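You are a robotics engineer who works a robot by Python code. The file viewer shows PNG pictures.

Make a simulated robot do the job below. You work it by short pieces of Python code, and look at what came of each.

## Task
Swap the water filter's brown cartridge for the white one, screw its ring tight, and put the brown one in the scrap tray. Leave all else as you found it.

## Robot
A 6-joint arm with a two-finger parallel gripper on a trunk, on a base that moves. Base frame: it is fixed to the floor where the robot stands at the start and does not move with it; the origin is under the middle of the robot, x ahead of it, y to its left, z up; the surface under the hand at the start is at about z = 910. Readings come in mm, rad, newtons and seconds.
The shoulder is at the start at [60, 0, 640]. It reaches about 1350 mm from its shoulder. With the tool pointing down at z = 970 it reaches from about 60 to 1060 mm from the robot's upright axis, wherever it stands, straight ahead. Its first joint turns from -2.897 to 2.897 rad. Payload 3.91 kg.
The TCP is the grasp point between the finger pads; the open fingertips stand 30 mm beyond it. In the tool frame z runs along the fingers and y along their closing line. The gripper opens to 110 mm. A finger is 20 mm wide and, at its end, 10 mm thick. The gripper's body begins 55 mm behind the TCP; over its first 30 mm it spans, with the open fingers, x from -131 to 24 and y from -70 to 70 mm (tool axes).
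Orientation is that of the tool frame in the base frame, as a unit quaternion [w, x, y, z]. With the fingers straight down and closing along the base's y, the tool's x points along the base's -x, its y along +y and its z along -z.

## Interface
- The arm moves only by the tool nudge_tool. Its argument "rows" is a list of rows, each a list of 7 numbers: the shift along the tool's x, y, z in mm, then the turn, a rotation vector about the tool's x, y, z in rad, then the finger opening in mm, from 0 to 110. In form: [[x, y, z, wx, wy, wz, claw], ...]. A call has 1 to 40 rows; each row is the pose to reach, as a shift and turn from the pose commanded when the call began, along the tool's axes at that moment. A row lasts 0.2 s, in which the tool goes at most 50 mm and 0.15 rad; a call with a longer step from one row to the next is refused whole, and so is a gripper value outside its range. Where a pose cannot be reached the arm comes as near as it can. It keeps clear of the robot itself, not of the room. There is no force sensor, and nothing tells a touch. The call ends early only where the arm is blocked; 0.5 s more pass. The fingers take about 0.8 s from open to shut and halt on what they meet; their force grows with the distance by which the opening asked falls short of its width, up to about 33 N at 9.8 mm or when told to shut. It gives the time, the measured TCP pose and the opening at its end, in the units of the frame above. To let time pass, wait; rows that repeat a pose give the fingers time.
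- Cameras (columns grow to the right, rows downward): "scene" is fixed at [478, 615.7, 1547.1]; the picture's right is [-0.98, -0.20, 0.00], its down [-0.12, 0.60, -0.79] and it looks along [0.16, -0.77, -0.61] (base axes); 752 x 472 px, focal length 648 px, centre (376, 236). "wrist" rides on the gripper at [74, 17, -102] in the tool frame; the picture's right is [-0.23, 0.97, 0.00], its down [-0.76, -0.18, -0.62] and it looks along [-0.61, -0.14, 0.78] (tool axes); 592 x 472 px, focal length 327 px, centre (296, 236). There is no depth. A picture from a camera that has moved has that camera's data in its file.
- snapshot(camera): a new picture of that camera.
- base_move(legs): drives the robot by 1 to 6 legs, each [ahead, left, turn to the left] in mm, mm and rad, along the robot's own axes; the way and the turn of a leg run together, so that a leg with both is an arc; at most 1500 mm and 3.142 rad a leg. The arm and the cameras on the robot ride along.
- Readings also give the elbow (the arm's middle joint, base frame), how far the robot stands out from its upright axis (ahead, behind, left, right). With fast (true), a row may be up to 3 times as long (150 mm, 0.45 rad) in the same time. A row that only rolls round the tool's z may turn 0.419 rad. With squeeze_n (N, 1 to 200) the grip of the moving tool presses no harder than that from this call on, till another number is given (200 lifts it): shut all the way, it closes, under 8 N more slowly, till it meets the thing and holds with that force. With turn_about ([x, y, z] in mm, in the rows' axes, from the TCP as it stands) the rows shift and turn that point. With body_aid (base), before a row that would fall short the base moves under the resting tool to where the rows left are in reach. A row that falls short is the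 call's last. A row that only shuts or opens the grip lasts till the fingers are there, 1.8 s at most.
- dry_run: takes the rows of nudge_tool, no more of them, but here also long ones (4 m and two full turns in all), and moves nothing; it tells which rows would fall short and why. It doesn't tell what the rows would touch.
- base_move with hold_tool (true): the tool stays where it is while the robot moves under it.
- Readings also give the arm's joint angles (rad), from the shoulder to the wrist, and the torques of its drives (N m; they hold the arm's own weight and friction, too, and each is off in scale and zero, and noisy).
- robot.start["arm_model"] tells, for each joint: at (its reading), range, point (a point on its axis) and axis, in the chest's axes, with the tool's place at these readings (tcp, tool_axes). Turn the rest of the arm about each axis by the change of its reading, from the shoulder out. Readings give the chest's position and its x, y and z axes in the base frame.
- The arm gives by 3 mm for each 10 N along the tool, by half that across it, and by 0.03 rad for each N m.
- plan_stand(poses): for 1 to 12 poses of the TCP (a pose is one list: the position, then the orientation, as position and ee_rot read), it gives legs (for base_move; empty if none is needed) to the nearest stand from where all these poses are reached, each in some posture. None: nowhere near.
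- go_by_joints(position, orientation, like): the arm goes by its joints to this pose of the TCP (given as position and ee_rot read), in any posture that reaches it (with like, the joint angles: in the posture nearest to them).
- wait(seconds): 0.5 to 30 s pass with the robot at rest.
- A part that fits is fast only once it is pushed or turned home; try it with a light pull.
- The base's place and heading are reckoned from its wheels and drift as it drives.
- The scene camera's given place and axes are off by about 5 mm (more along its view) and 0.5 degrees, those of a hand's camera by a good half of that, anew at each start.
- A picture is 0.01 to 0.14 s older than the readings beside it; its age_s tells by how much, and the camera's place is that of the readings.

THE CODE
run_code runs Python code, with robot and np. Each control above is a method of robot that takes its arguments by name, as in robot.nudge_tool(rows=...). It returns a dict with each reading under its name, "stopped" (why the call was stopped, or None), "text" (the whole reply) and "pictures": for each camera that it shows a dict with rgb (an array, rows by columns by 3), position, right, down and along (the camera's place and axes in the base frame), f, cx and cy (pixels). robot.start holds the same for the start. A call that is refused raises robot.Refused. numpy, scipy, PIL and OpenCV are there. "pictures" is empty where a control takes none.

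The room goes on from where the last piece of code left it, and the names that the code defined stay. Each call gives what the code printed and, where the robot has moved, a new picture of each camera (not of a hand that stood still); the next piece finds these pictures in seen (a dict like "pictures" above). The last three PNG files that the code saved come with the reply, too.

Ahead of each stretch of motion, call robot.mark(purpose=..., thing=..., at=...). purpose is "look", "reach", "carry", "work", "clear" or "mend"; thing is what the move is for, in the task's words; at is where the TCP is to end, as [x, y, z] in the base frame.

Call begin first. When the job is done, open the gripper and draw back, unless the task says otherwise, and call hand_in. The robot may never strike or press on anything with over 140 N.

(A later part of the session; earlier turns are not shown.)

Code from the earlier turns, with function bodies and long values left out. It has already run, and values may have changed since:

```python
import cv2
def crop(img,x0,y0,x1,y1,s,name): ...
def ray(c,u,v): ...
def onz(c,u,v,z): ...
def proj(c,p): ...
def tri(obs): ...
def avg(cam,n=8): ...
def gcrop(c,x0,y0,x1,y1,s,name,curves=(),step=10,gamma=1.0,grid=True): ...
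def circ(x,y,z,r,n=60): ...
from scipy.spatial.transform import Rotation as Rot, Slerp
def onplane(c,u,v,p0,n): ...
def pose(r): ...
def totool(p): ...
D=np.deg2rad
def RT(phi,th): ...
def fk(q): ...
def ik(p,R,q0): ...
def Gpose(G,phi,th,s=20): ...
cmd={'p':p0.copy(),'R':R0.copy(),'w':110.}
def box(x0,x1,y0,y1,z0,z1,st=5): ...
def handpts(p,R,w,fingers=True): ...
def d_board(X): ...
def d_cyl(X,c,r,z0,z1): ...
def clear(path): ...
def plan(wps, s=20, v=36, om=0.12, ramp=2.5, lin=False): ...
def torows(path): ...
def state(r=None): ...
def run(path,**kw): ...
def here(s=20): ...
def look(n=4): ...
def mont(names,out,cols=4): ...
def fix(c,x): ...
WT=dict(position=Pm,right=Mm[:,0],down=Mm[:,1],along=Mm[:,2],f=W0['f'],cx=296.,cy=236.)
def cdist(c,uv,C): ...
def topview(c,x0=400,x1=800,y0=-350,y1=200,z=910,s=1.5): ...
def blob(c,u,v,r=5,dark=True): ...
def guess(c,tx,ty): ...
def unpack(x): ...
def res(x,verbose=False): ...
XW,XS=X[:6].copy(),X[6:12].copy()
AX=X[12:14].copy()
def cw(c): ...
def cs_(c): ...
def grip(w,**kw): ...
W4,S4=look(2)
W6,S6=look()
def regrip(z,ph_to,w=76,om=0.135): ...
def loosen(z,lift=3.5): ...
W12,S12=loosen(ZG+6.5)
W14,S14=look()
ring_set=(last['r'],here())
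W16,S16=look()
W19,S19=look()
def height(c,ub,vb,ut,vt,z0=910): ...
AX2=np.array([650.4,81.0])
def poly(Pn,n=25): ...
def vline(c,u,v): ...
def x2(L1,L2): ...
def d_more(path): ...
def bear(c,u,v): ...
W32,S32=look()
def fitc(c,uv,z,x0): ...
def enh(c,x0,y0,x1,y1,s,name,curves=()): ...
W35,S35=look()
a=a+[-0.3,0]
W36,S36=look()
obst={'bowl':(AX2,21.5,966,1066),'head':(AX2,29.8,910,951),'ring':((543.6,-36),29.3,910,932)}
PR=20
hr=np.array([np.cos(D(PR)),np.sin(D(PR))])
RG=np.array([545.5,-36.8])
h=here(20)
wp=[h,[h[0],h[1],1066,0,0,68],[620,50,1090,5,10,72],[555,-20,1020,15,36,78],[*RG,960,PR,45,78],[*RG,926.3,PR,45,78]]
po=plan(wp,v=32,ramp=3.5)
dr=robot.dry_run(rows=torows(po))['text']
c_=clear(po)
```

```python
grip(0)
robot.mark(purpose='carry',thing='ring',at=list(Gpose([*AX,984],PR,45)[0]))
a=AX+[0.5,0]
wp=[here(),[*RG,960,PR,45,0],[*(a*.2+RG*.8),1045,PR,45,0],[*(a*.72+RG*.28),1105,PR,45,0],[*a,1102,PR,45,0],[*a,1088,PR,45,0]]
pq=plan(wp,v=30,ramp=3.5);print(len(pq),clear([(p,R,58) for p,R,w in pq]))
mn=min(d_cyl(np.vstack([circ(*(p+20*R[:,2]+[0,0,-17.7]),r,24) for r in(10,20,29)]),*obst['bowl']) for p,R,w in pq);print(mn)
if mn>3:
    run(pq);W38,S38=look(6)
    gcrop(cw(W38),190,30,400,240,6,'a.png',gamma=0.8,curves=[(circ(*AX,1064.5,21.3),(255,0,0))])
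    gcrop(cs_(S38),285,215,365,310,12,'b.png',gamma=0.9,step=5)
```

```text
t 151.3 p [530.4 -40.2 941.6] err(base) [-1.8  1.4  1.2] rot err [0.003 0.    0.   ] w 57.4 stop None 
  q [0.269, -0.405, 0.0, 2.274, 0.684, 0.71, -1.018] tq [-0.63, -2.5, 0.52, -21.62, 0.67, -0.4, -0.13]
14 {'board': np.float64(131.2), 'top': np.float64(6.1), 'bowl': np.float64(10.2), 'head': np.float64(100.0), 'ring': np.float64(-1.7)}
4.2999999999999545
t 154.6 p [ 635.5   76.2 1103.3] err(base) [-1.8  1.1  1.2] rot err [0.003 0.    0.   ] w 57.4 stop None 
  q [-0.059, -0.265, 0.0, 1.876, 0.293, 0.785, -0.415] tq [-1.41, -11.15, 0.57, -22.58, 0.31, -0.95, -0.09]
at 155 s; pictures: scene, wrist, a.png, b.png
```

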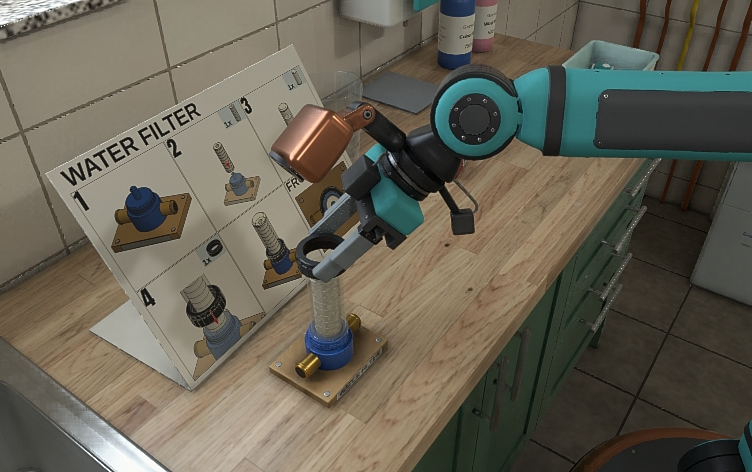

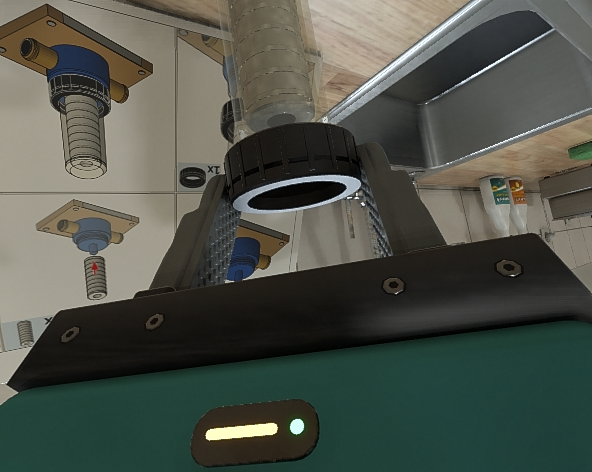

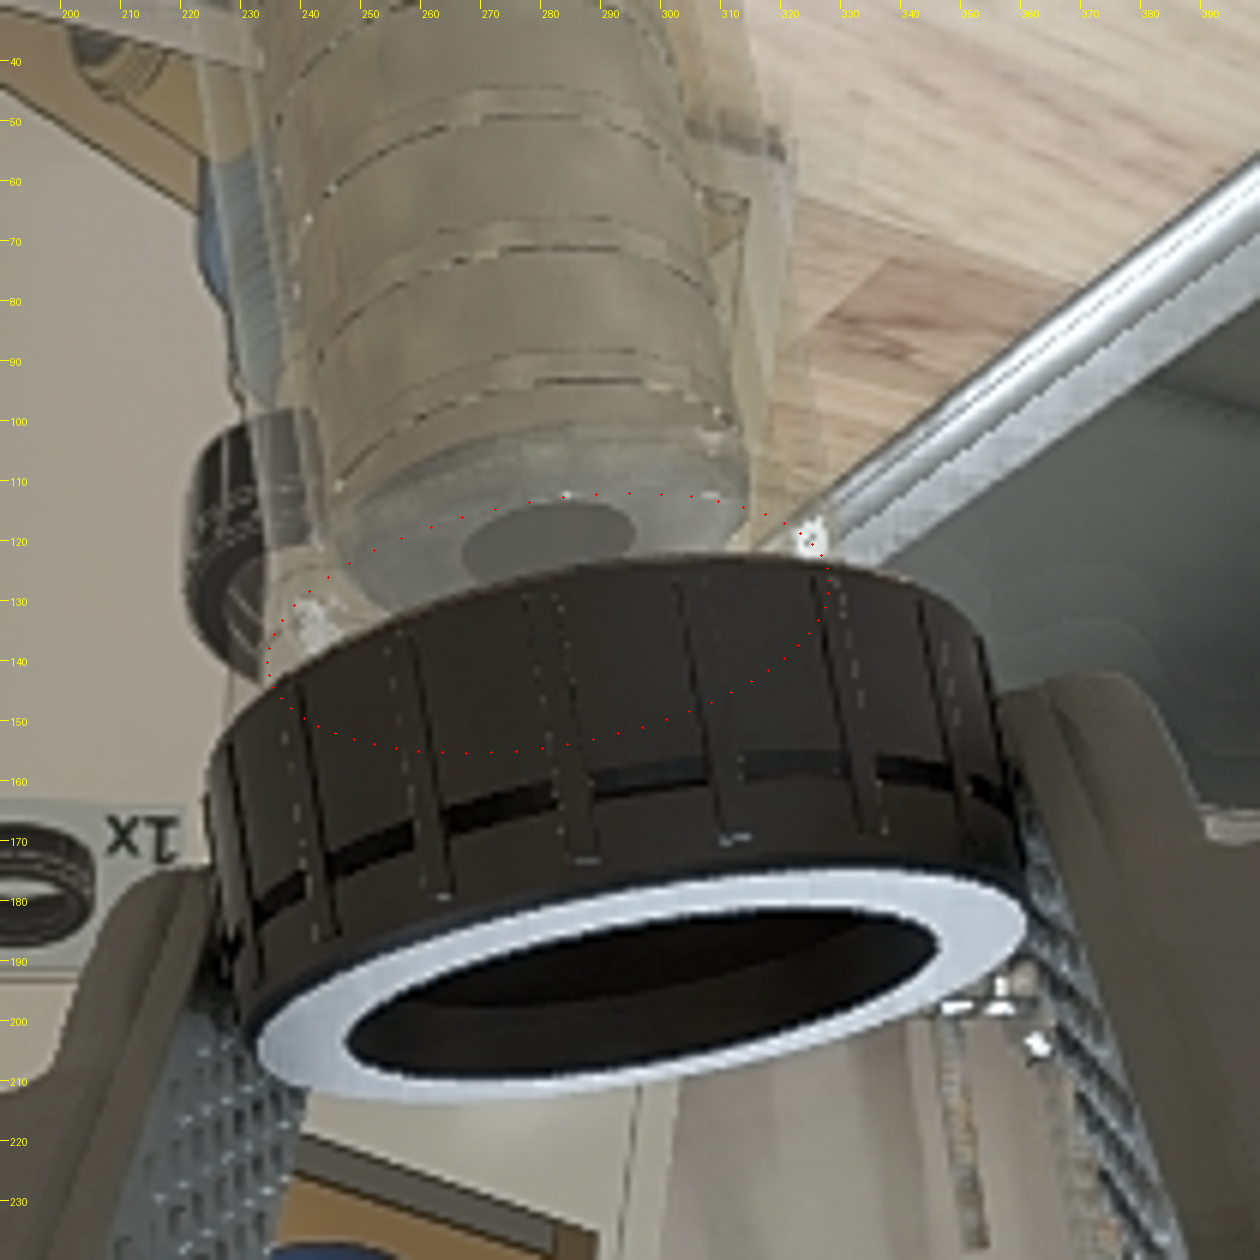

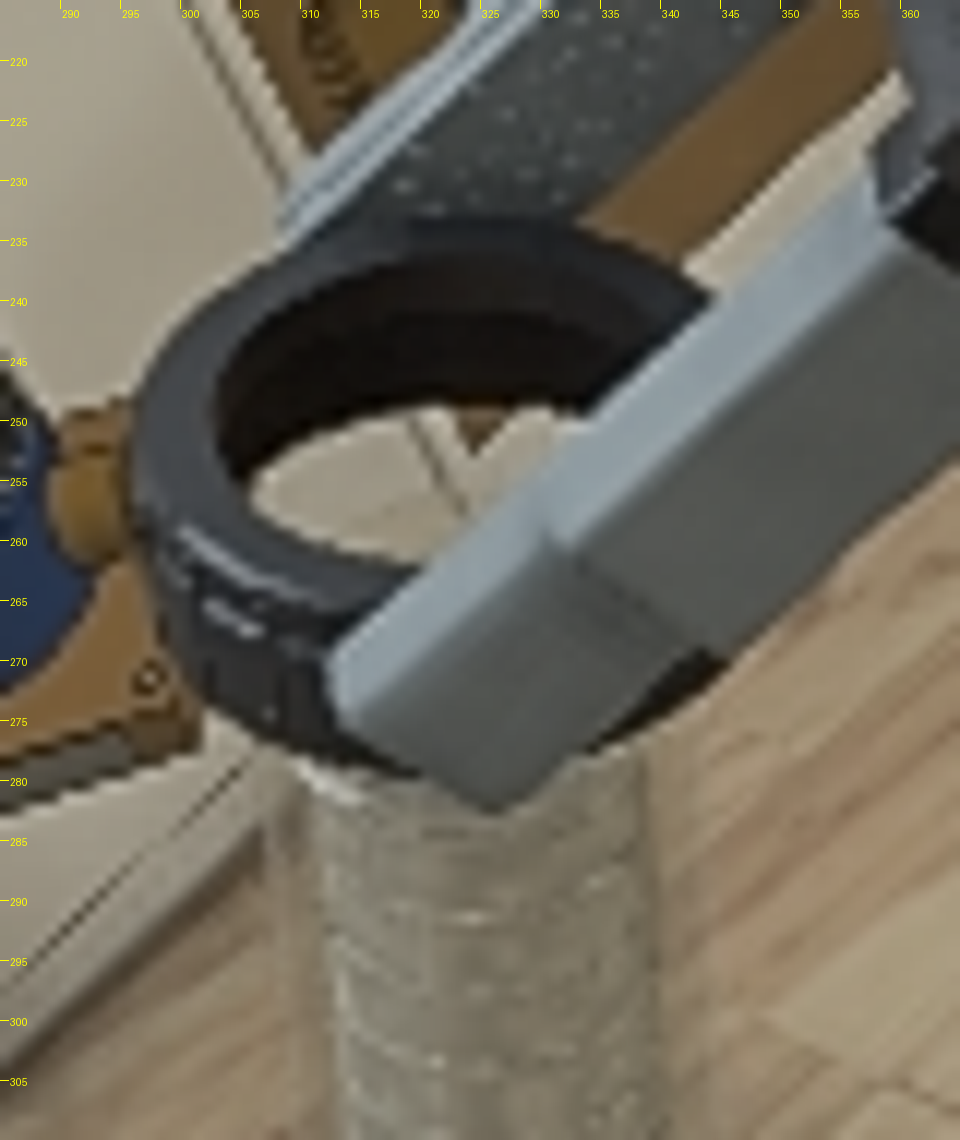

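```python
c=cw(W38);dist=np.linalg.norm(c['position'][:2]-AX)
def mid(c,L,R_,dist): 
    bl,br=bear(c,*L),bear(c,*R_);return (bl+br)/2,dist*np.sin(abs(bl-br)/2)
bb,rb=mid(c,(233.2,125),(327,108),dist);bb2,rb2=mid(c,(223,42),(317.5,35),dist);br_,rr=mid(c,(247.8,204.5),(346.3,186),dist);bo,ro=mid(c,(232.8,205),(361,183),dist)
print(rb,rb2,rr,ro,'bowl minus ring',dist*(bb-br_),dist*(bb2-br_),dist*(bb-bo))
c=cs_(S38);dist=np.linalg.norm(c['position'][:2]-AX)
bb,rb=mid(c,(307,288),(343.4,288),dist);print(rb,'ring left edges to bowl axis',dist*(bear(c,303,250)-bb),dist*(bear(c,296,252)-bb))
print(fitc(c,[(303,250),(304,245.5),(308,240.8),(315,237.2),(323,235.8),(331,236.8),(338,240.2),(305,255.3),(311,260),(318,262.2)],1093,[*AX,22]),onz(c,324.4,272.7,1056))
```

```text
21.561853806148097 22.00665368323161 21.948568231024602 28.27318037097467 bowl minus ring -1.5802164757663892 -0.1371157238215186 -1.5470115933747044
20.97496594587506 ring left edges to bowl axis 21.394659163769816 29.223641083491017
(array([648.11,  82.11,  22.34]), array([ 0.3,  0.1, -0.2, -0.3, -0.4, -0. ,  0.5,  0.3, -0.1, -0.5])) [ 649.2114   80.1599 1056.    ]
at 155 s; pictures: none, as the robot has not moved
```

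```python
yt=cmd['R'][:2,1];a=np.array(here()[:2])+0.4*hr-1.7*yt;print(a)
pr_=plan([here(),[*a,1082,PR,45,0],[*a,1056,PR,45,0]],v=6,ramp=1)
run(pr_);W39,S39=look(3)
gcrop(cw(W39),190,30,400,280,5,'a.png',gamma=0.8)
```

```text
[651.5921  78.5037]
t 156.3 p [ 636.1   75.8 1070.6] err(base) [-2.2  2.1  0.5] rot err [0.003 0.    0.   ] w 57.4 stop None 
  q [-0.056, -0.265, 0.0, 1.932, 0.314, 0.733, -0.447] tq [-0.55, -11.24, 0.32, -22.72, 0.43, -0.95, -0.14]
at 156 s; pictures: scene, wrist, a.png
```

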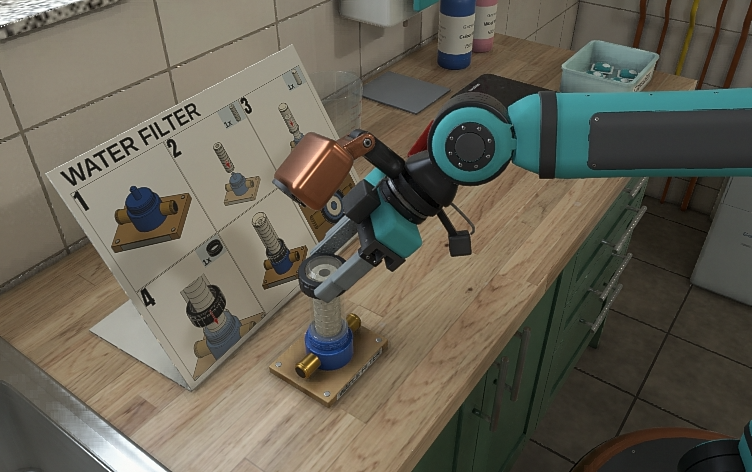

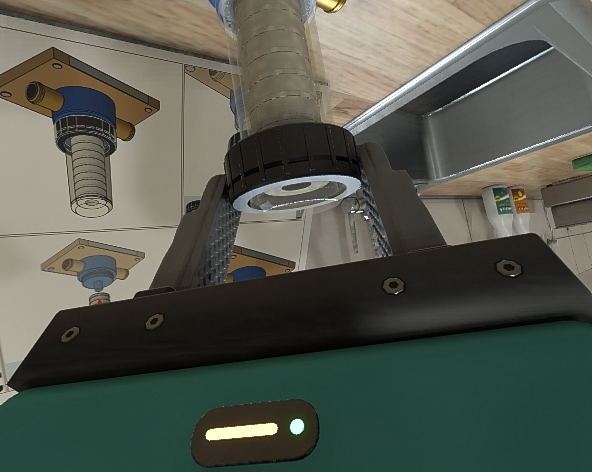

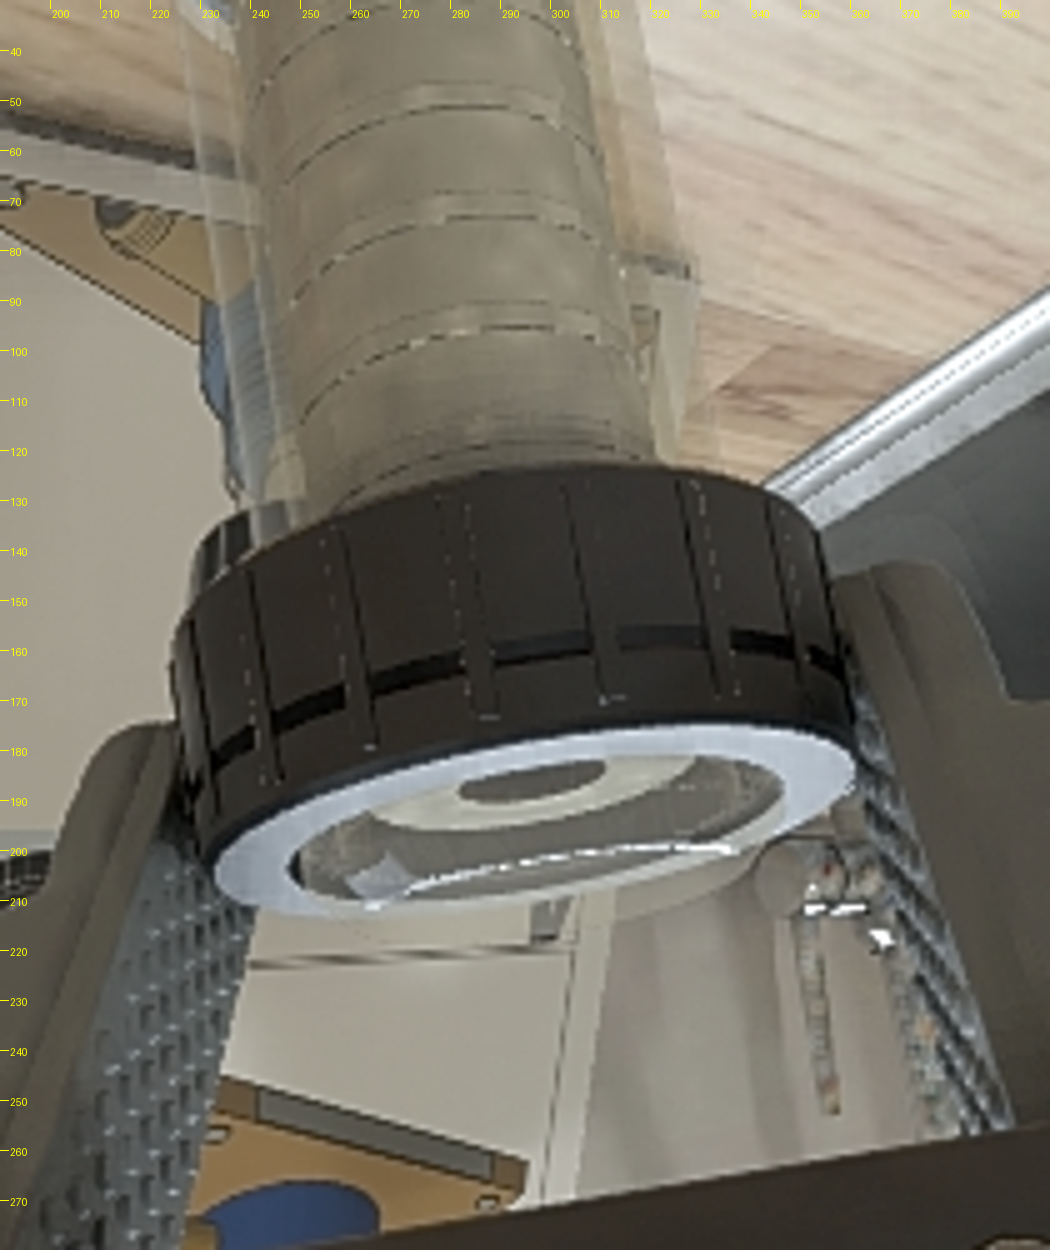

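```python
pr_=plan([here(),[*a,992,PR,45,0]],v=14,ramp=1.5)[:-1]+plan([[*a,995,PR,45,0],[*a,979.5,PR,45,0]],v=4,ramp=1)
print([round((p+20*R[:,2])[2],1) for p,R,w in pr_])
pr_=plan([here(),[*a,979.5,PR,45,0]],v=10,ramp=4)
run(pr_);W40,S40=look(3)
gcrop(W12,200,50,400,250,4,'t0.png',gamma=0.7);gcrop(W40,200,50,400,250,4,'t1.png',gamma=0.7);mont(['t0.png','t1.png'],'a.png',2)
```

```text
[np.float64(1052.2), np.float64(1040.9), np.float64(1029.6), np.float64(1018.4), np.float64(1007.1), np.float64(995.8), np.float64(993.1), np.float64(989.2), np.float64(985.3), np.float64(981.4), np.float64(979.5)]
t 159.1 p [636.8  74.7 997.2] err(base) [-1.5  1.   3.6] rot err [ 0.004  0.001 -0.002] w 57.0 stop None 
  q [-0.058, -0.253, 0.0, 2.061, 0.375, 0.599, -0.522] tq [0.28, -9.17, 0.61, -19.01, -0.15, -0.33, -0.11]
at 159 s; pictures: scene, wrist, a.png
```

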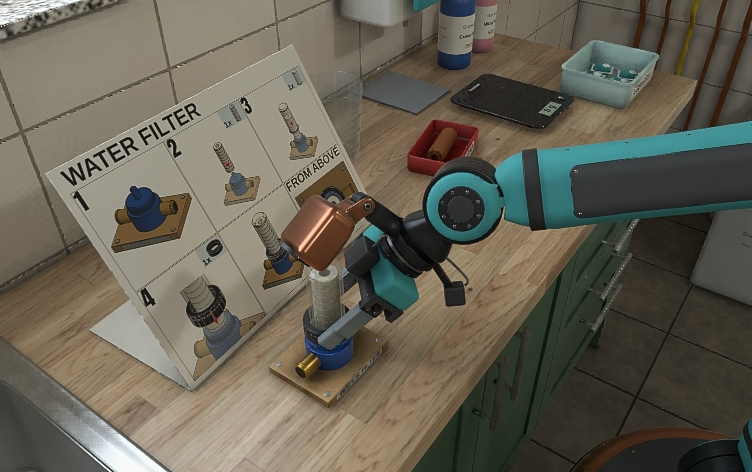

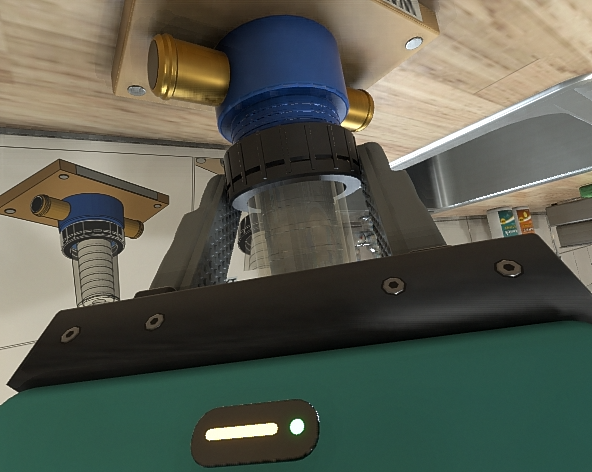

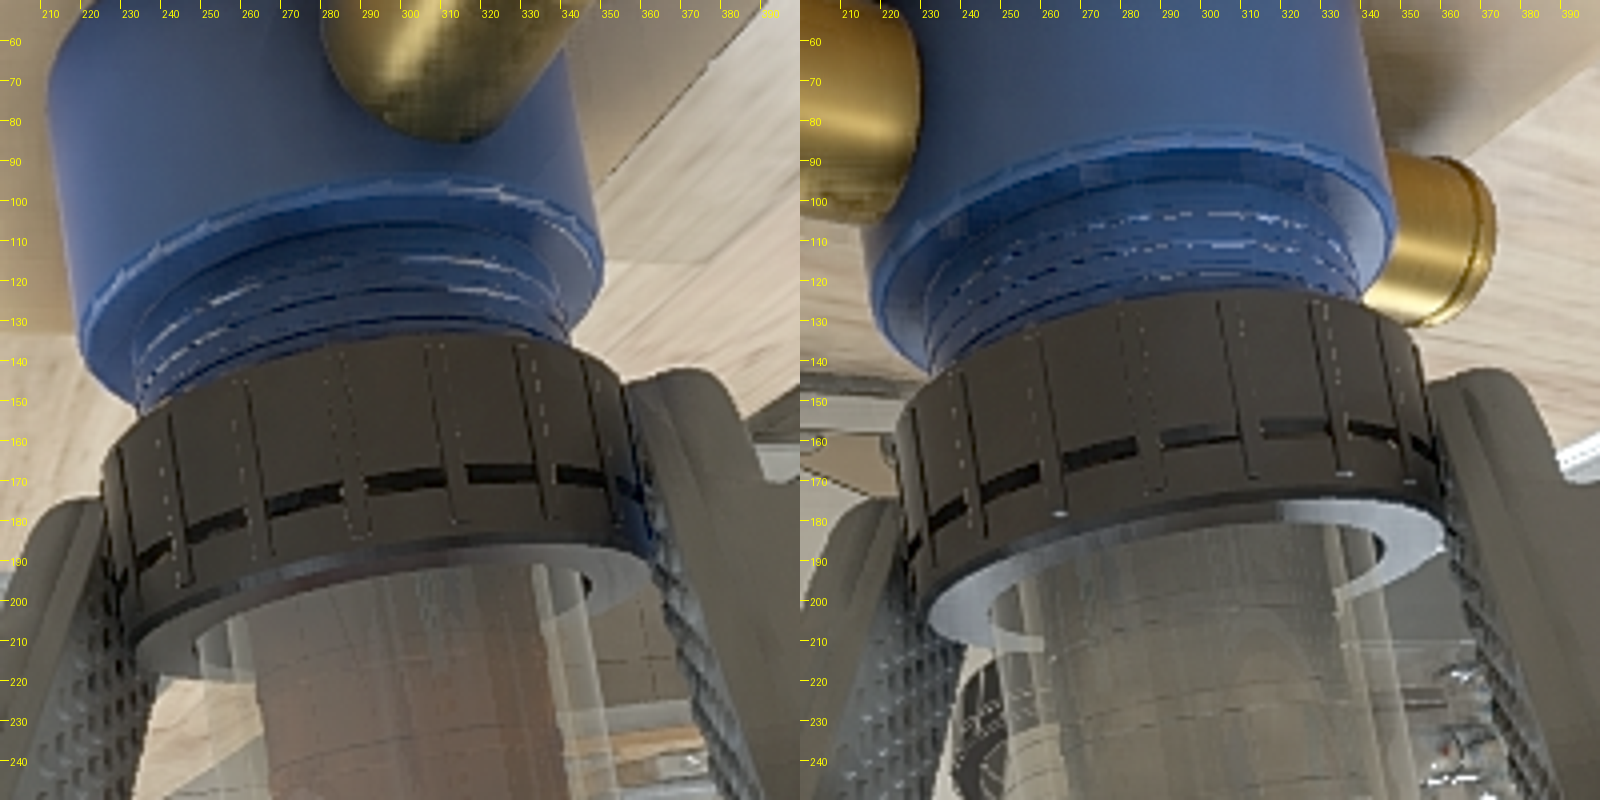

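```python
AC=AX+[0.6,-0.5]
robot.mark(purpose='work',thing='ring',at=list(Gpose([*AC,978],-112,45)[0]))
ps=plan([here(),[*AC,978.8,-30,45,0],[*AC,978.0,-112,45,0]],om=0.115,lin=True)
run(ps);W41,S41=look(3)
gcrop(W40,200,50,400,250,4,'t0.png',gamma=0.7);gcrop(W41,200,50,400,250,4,'t1.png',gamma=0.7);mont(['t0.png','t1.png'],'a.png',2)
```

```text
t 164.1 p [654.6  91.7 995.6] err(base) [-1.4 -0.9  3.5] rot err [-0.008 -0.002  0.007] w 57.0 stop None 
  q [-0.342, 0.157, 0.0, 1.635, -0.597, 1.871, 2.269] tq [-5.28, -33.11, 0.57, -18.68, 1.42, 1.21, -0.14]
at 164 s; pictures: scene, wrist, a.png
```

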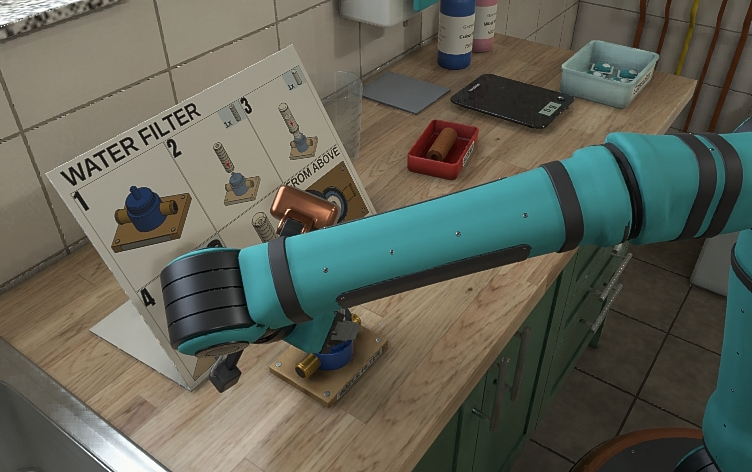

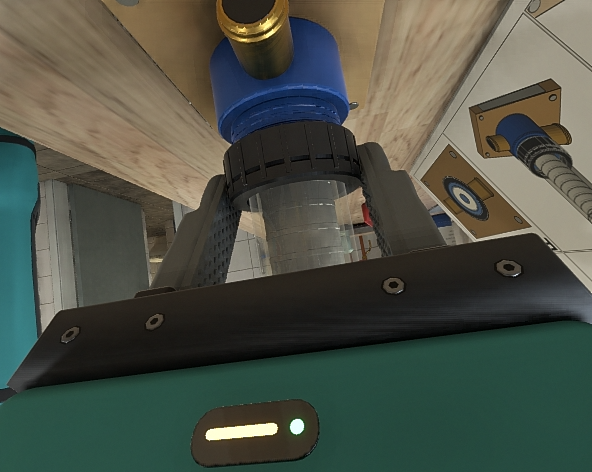

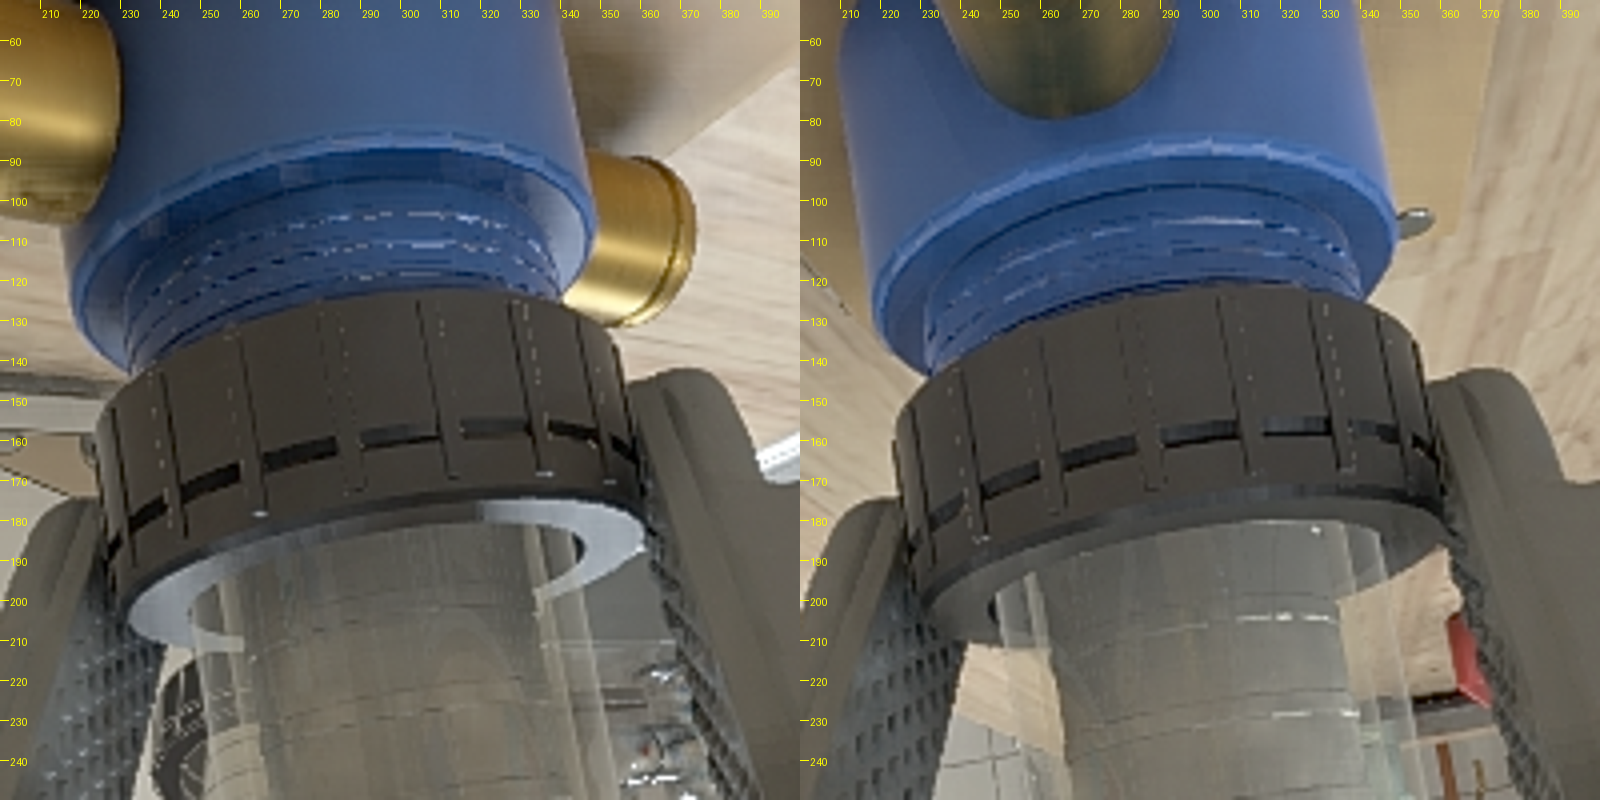

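```python
def back(z0,z1,ph_to=100,w=76):
    h=here()
    return [(*Gpose([*AC,z0],h[3],45),w)]+plan([[*AC,z0,h[3],45,w],[*AC,z1,ph_to,45,w]],om=0.135,ramp=2)
def tighten(z,z0=None,to=-112):
    r=run(back(z0 or z+.5,z))
    if r['stopped']: return r
    grip(0)
    return run(plan([here(),[*AC,z-(100-to)/120-.5,to,45,0]],om=0.125,lin=True))
r=tighten(976,980);W42,S42=look(2)
if not r['stopped'] and abs(Rot.from_matrix(pose(r)[1]@cmd['R'].T).as_rotvec()[2])<0.02:
    r=tighten(974.2);W43,S43=look(2)
    gcrop(W42,200,70,400,250,4,'t0.png',gamma=0.7);gcrop(W43,200,70,400,250,4,'t1.png',gamma=0.7);mont(['t0.png','t1.png'],'a.png',2)
```

```text
t 170.8 p [652.8  66.9 992.1] err(base) [-0.4  1.4  2. ] rot err [-0.001 -0.004 -0.002] w 76.5 stop None 
  q [0.124, 0.049, 0.0, 1.77, 0.742, 1.59, -1.96] tq [-0.57, -28.71, 0.54, -20.87, 1.0, 0.66, -0.15]
t 171.9 p [653.1  67.2 991.8] err(base) [-0.1  1.7  1.7] rot err [-0.002 -0.002 -0.   ] w 57.5 stop None 
  q [0.124, 0.051, 0.0, 1.77, 0.742, 1.592, -1.958] tq [-0.14, -28.03, 0.27, -20.82, 0.72, 0.6, -0.13]
t 178.9 p [656.   93.8 989.5] err(base) [-0.   1.2  1.6] rot err [-0.002 -0.     0.007] w 57.5 stop None 
  q [-0.34, 0.161, 0.0, 1.641, -0.593, 1.864, 2.271] tq [-2.2, -32.5, 0.17, -18.59, 0.14, 0.67, -0.02]
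t 185.9 p [651.8  65.8 987.8] err(base) [-1.4  0.3 -0.5] rot err [-0.005 -0.003  0.001] w 75.6 stop None 
  q [0.124, 0.051, 0.0, 1.773, 0.74, 1.592, -1.963] tq [-1.55, -28.84, 0.25, -21.09, 1.02, 0.57, -0.09]
t 186.8 p [652.3  66.1 987.8] err(base) [-0.9  0.6 -0.5] rot err [-0.004 -0.003  0.002] w 58.3 stop None 
  q [0.124, 0.051, 0.0, 1.772, 0.74, 1.592, -1.963] tq [-0.41, -30.43, 0.22, -19.55, 0.48, 1.35, -0.12]
t 193.9 p [654.5  93.9 988.3] err(base) [-1.5  1.3  2.2] rot err [-0.002 -0.002 -0.   ] w 58.3 stop None 
  q [-0.34, 0.161, 0.0, 1.642, -0.59, 1.862, 2.278] tq [-2.18, -34.02, 0.48, -18.81, 0.17, 1.34, -0.12]
at 194 s; pictures: scene, wrist, a.png
```

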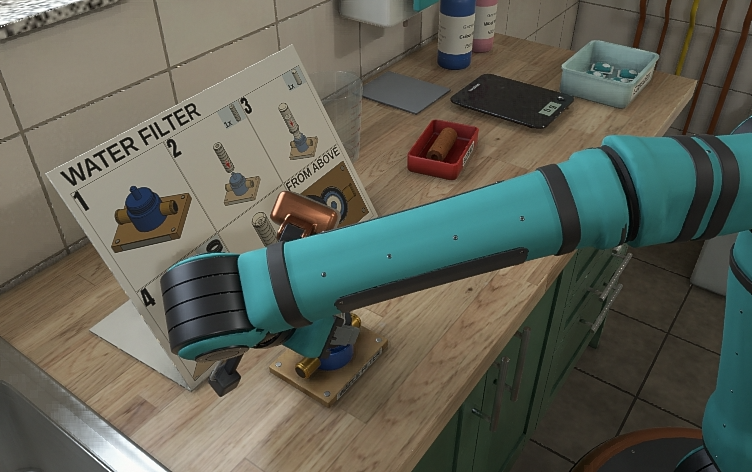

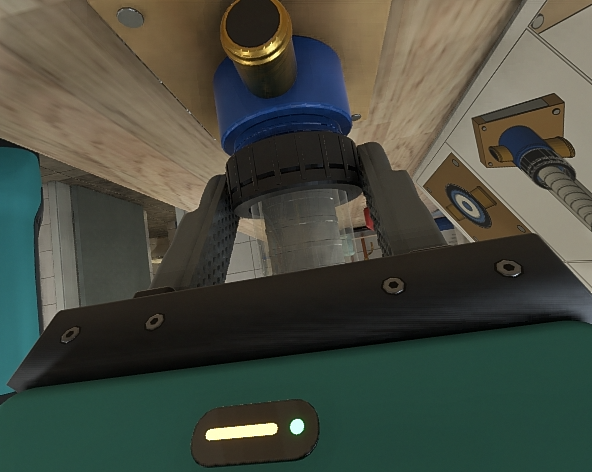

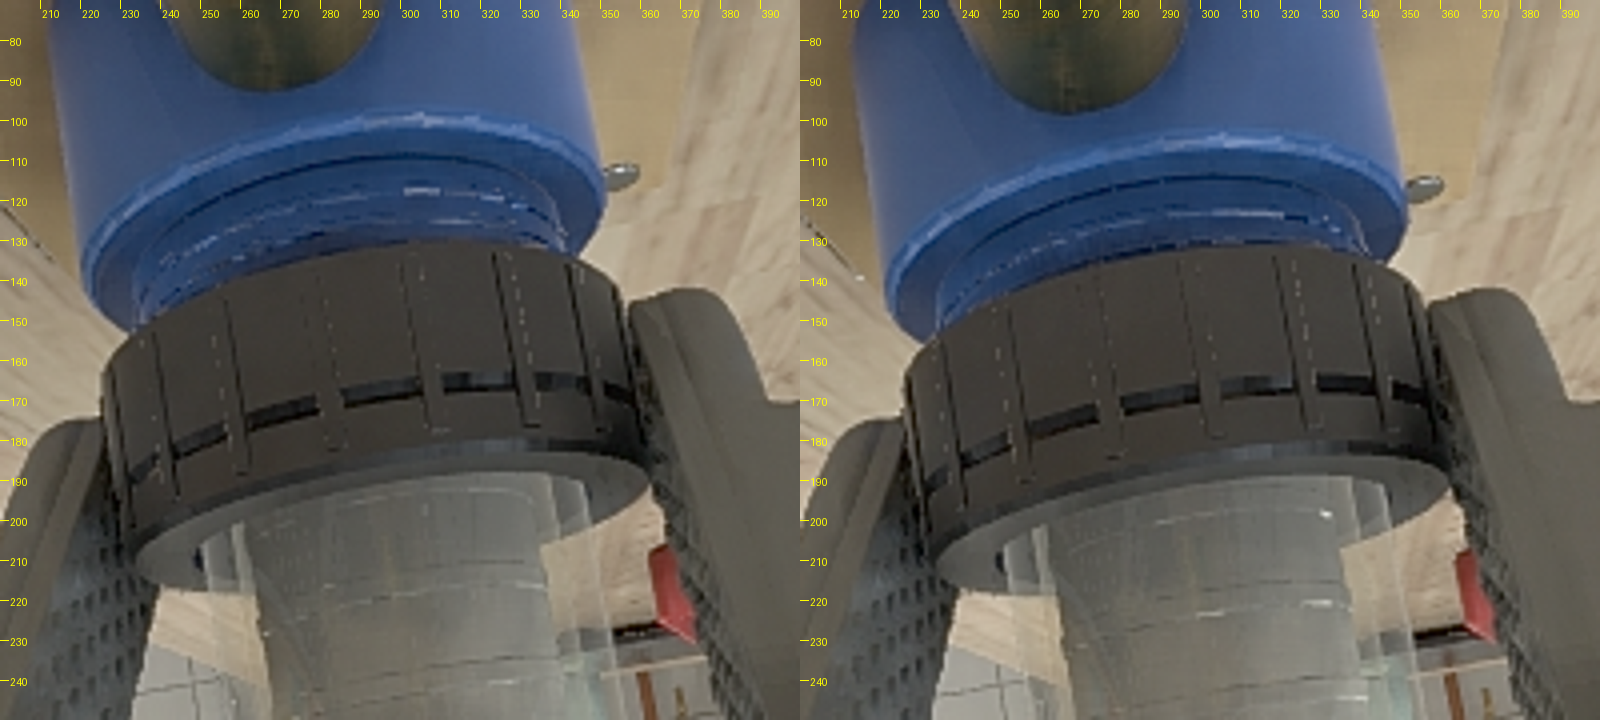

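```python
def lag(r): return Rot.from_matrix(pose(r)[1]@cmd['R'].T).as_rotvec()[2]
r=tighten(972.4);W44,S44=look(2)
if not r['stopped'] and abs(lag(r))<0.02:
    r=tighten(970.6);W45,S45=look(2)
    gcrop(W44,200,70,400,250,4,'t0.png',gamma=0.7);gcrop(W45,200,70,400,250,4,'t1.png',gamma=0.7);gcrop(W4,200,70,400,250,4,'t2.png',gamma=0.7);mont(['t0.png','t1.png','t2.png'],'a.png',2)
```

```text
t 201.0 p [649.2  65.1 986.8] err(base) [-4.  -0.4  0.3] rot err [-0.    -0.001  0.003] w 75.9 stop None 
  q [0.124, 0.051, 0.0, 1.777, 0.74, 1.59, -1.967] tq [-1.25, -28.69, 0.51, -21.32, 0.97, 0.65, -0.11]
t 201.9 p [651.9  64.9 987.4] err(base) [-1.3 -0.6  0.9] rot err [-0.001 -0.003  0.002] w 57.4 stop None 
  q [0.124, 0.051, 0.0, 1.777, 0.742, 1.587, -1.965] tq [-1.59, -31.09, 0.35, -19.46, 0.79, 1.69, -0.11]
t 208.9 p [655.1  95.2 985.5] err(base) [-0.9  2.6  1.2] rot err [-0.     0.002  0.003] w 57.4 stop None 
  q [-0.34, 0.162, 0.0, 1.646, -0.59, 1.861, 2.272] tq [-0.87, -34.12, 0.49, -18.75, -0.3, 0.68, 0.18]
t 215.9 p [652.   67.5 986.5] err(base) [-1.2  2.   1.8] rot err [-0.002 -0.004 -0.003] w 75.7 stop None 
  q [0.122, 0.051, 0.0, 1.778, 0.742, 1.585, -1.967] tq [-0.54, -28.44, 0.51, -21.24, 0.98, 0.6, -0.13]
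t 216.8 p [652.4  67.1 986.5] err(base) [-0.8  1.6  1.8] rot err [-0.002 -0.004 -0.003] w 58.3 stop None 
  q [0.124, 0.052, 0.0, 1.778, 0.742, 1.587, -1.965] tq [-0.19, -28.02, 0.51, -20.87, 0.66, 0.67, -0.09]
t 223.8 p [655.   93.2 983.6] err(base) [-1.   0.6  1.1] rot err [-0.002  0.002  0.006] w 58.3 stop None 
  q [-0.339, 0.162, 0.0, 1.648, -0.588, 1.857, 2.274] tq [-2.2, -32.74, 0.58, -18.57, 0.22, 0.75, -0.05]
at 224 s; pictures: scene, wrist, a.png
```

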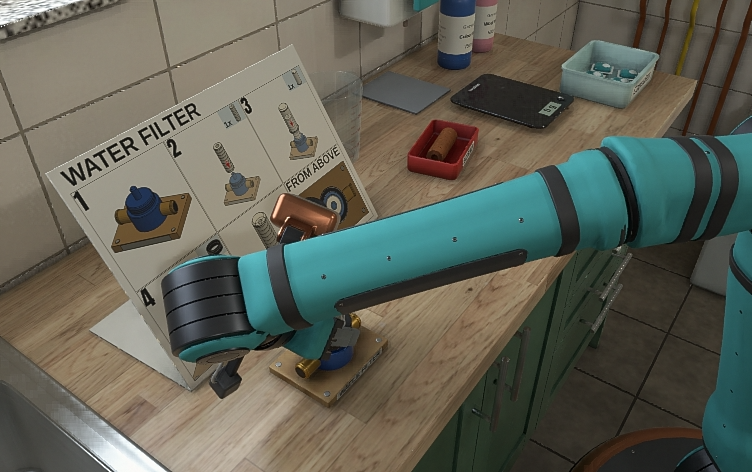

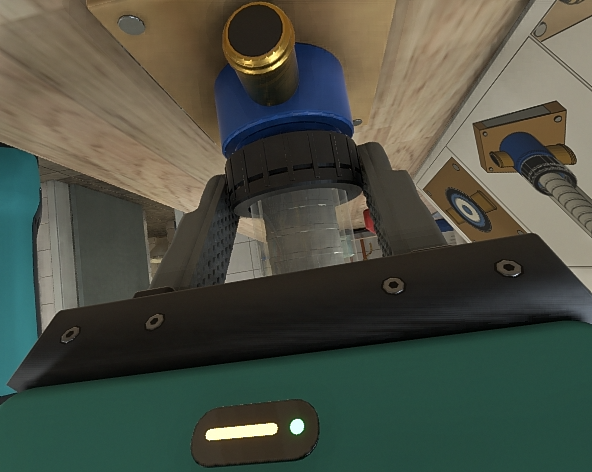

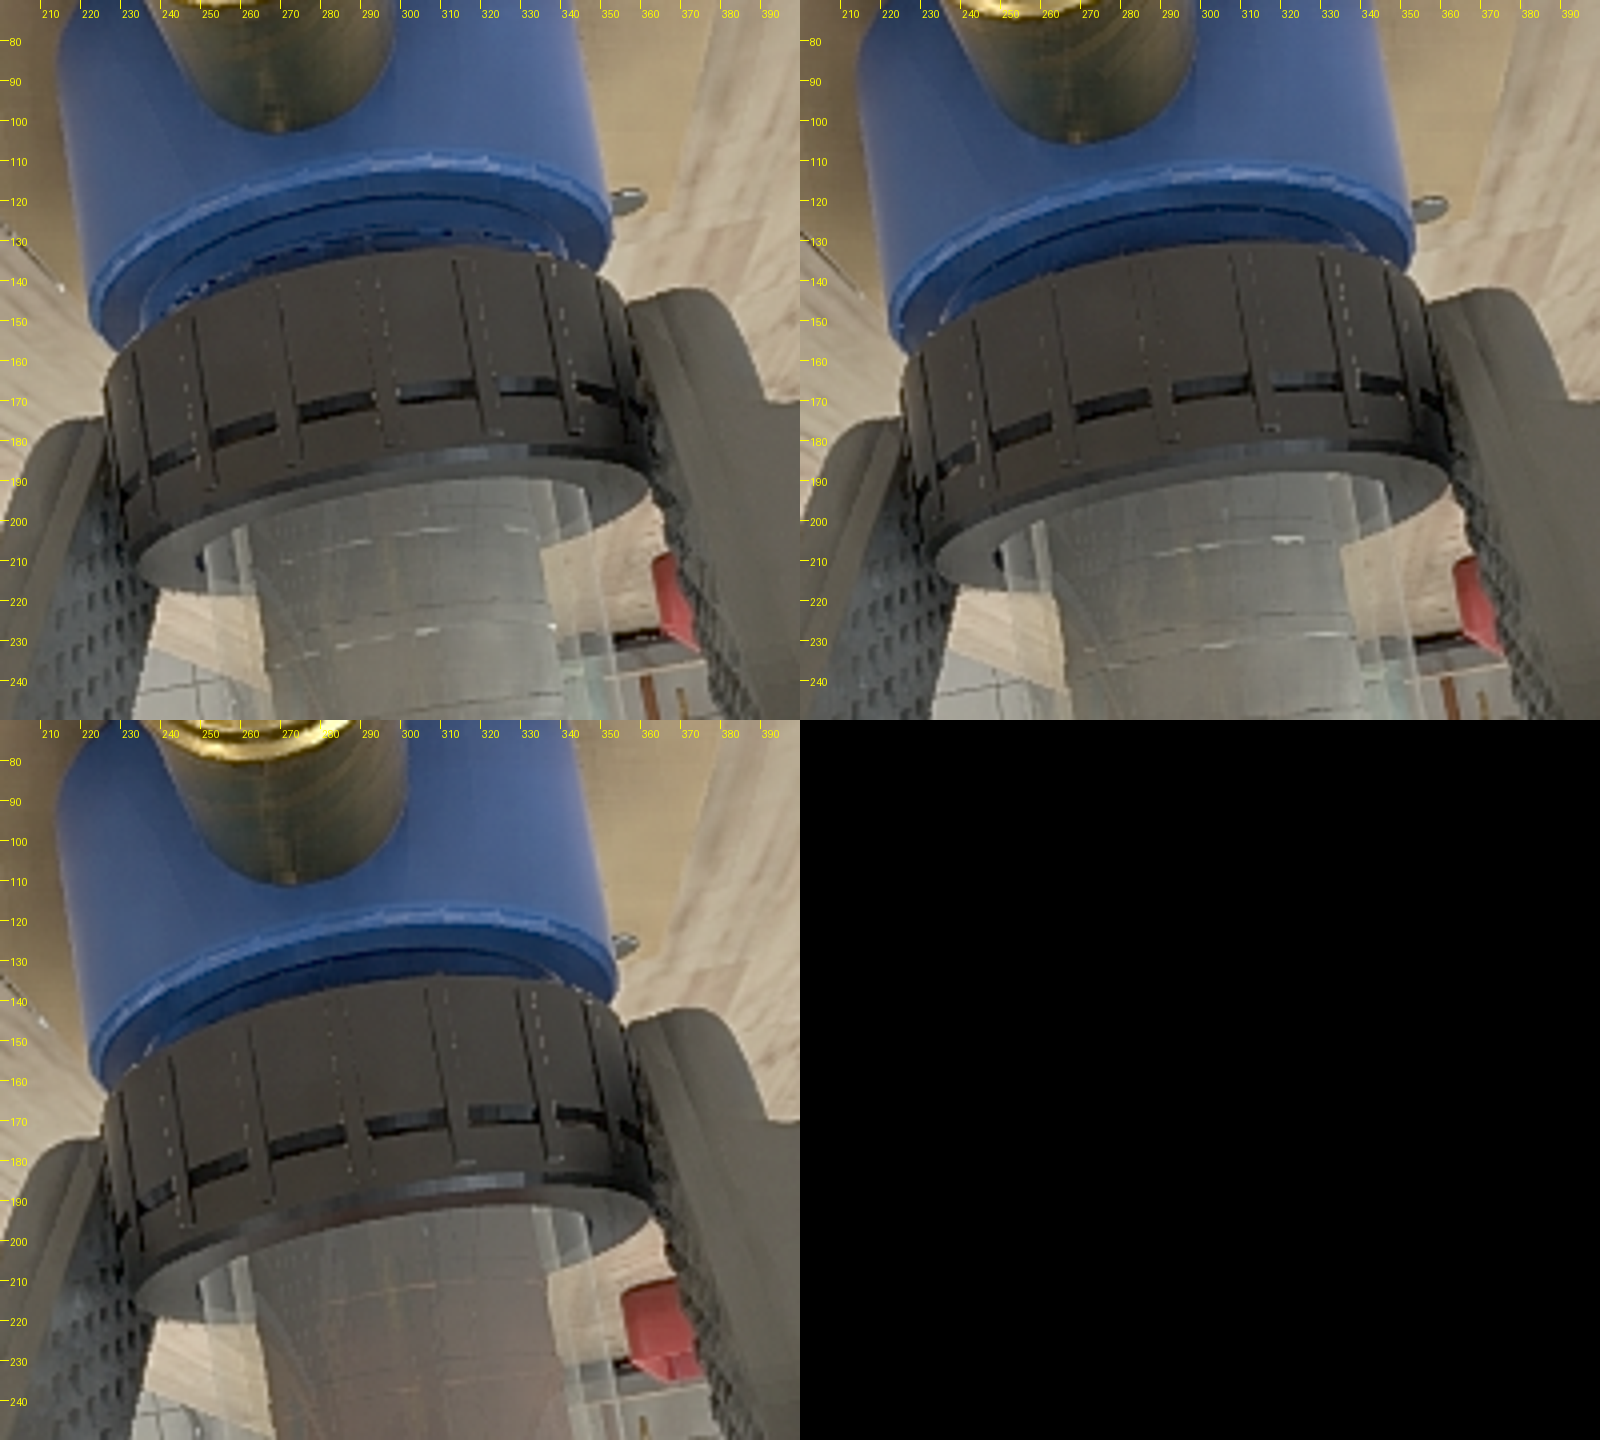

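```python
z=968.8
r=run(back(z+.5,z,55));grip(0);W46,S46=look(2)
r=run(plan([here(),[*AC,z-.9,-35,45,0]],om=0.115,lin=True));W47,S47=look(2)
gcrop(W46,200,90,400,230,5,'t0.png',gamma=0.6);gcrop(W47,200,90,400,230,5,'t1.png',gamma=0.6);mont(['t0.png','t1.png'],'a.png',1)
```

```text
t 229.6 p [640.6  69.1 983.7] err(base) [-2.   1.2  0.8] rot err [ 0.001 -0.003 -0.002] w 76.1 stop None 
  q [0.101, -0.148, 0.0, 1.991, 0.815, 1.016, -1.408] tq [-0.54, -17.31, 0.41, -22.11, 1.04, -0.01, -0.14]
t 230.5 p [640.5  69.2 983.6] err(base) [-2.1  1.3  0.7] rot err [ 0.002 -0.002 -0.001] w 57.4 stop None 
  q [0.101, -0.148, 0.0, 1.991, 0.815, 1.018, -1.408] tq [-0.58, -16.65, 0.18, -21.31, 0.75, -0.17, -0.2]
t 234.4 p [638.   87.4 983.3] err(base) [-1.2 -0.2  1.3] rot err [-0.001 -0.004 -0.   ] w 57.4 stop None 
  q [-0.361, -0.166, 0.0, 2.009, -0.801, 0.956, 1.339] tq [-3.24, -16.11, 0.58, -22.34, -0.57, -0.55, -0.11]
at 234 s; pictures: scene, wrist, a.png
```

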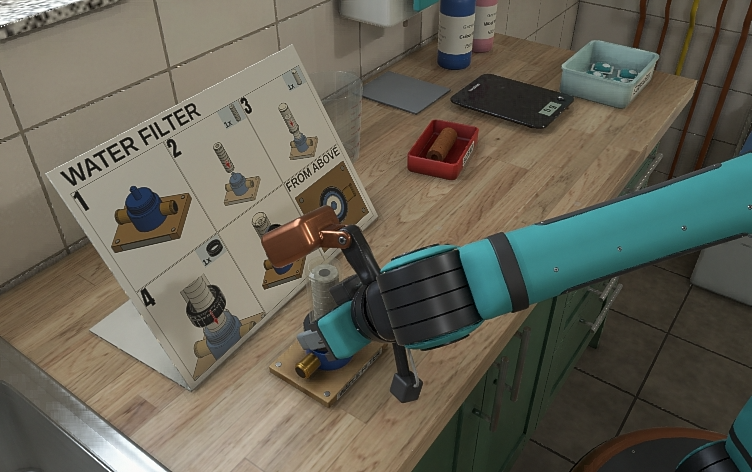

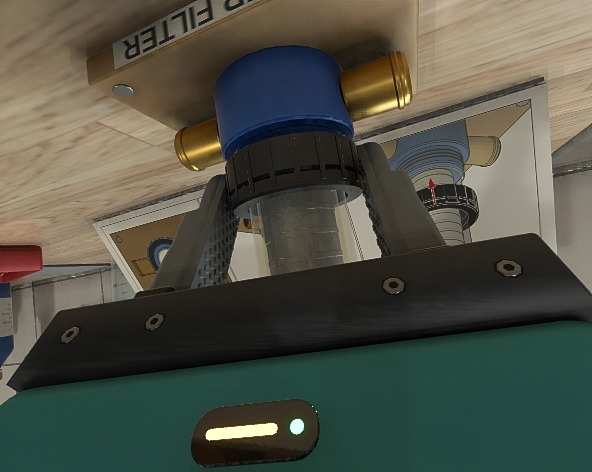

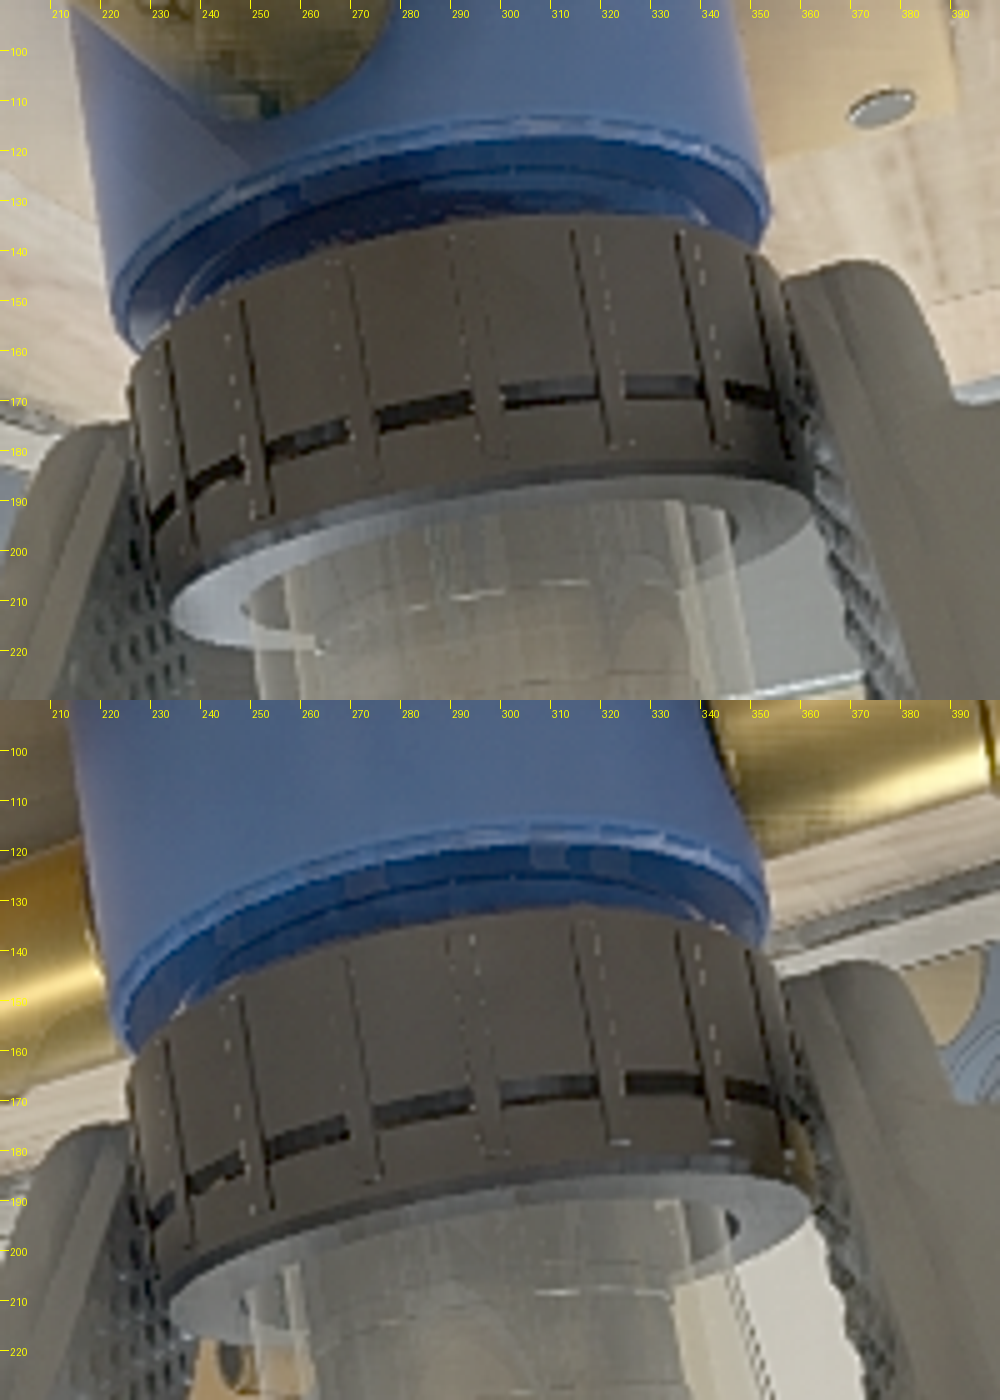

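```python
def unwrap(W):
    c=fix(dict(WT,rgb=W['rgb']),XW);R=RT(0,45);a_=D(np.arange(120,240,.25));zs=np.arange(-9,7,.5)
    A_,Z_=np.meshgrid(a_,zs);Pw=np.stack([29*np.cos(A_),29*np.sin(A_),Z_],-1)@R+[0,0,20]
    uv=proj(c,Pw)-.5;g=cv2.remap(W['rgb'].astype('f4').mean(2),uv[...,0].astype('f4'),uv[...,1].astype('f4'),cv2.INTER_LINEAR)
    g=g-cv2.GaussianBlur(g,(0,0),sigmaX=10,sigmaY=.1);return g
def slip(Wa,Wb):
    a_,b_=unwrap(Wa),unwrap(Wb);sh=np.arange(-34,35);sc_=[(a_[:,40:-40]*np.roll(b_,-k,1)[:,40:-40]).sum() for k in sh];return sh[int(np.argmax(sc_))]*.25
print(slip(W46,W47),slip(W4,W6))
ph=-35;hist=[]
while ph>-100:
    ph-=8
    r=run(plan([here(),[*AC,here()[2]-.07,ph,45,0]],om=0.08,ramp=0.1,lin=True));Wk=avg('wrist',2);sl=slip(W47,Wk);hist.append(Wk)
    print('  phi',ph,'lag',round(lag(r),3),'slip',sl)
    if r['stopped'] or lag(r)>0.025 or abs(sl)>=1.5: break
gcrop(W47,200,90,400,230,5,'t0.png',gamma=0.6);gcrop(Wk,200,90,400,230,5,'t1.png',gamma=0.6);mont(['t0.png','t1.png'],'a.png',1)
```

```text
0.0 0.0
t 235.3 p [639.9  89.9 983.7] err(base) [-0.5  0.8  1.7] rot err [-0.004 -0.006  0.   ] w 57.4 stop None 
  q [-0.382, -0.133, 0.0, 1.979, -0.826, 1.066, 1.464] tq [-2.88, -18.67, 0.44, -24.32, -1.29, -0.71, -0.14]
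  phi -43 lag 0.0 slip 0.0
t 236.2 p [641.5  92.1 983.5] err(base) [-0.3  1.6  1.6] rot err [-0.002 -0.004  0.004] w 57.4 stop None 
  q [-0.398, -0.099, 0.0, 1.946, -0.833, 1.171, 1.576] tq [-2.68, -19.72, 0.53, -21.06, -0.56, 0.51, 0.02]
  phi -51 lag 0.004 slip 0.0
t 237.0 p [642.1  92.6 984.3] err(base) [-1.4  1.   2.5] rot err [-0.004 -0.004  0.026] w 57.4 stop None 
  q [-0.405, -0.068, 0.0, 1.915, -0.829, 1.262, 1.663] tq [-2.36, -21.94, 0.45, -20.62, -0.63, -0.13, 0.53]
  phi -59 lag 0.026 slip 0.0
at 237 s; pictures: scene, wrist, a.png
```

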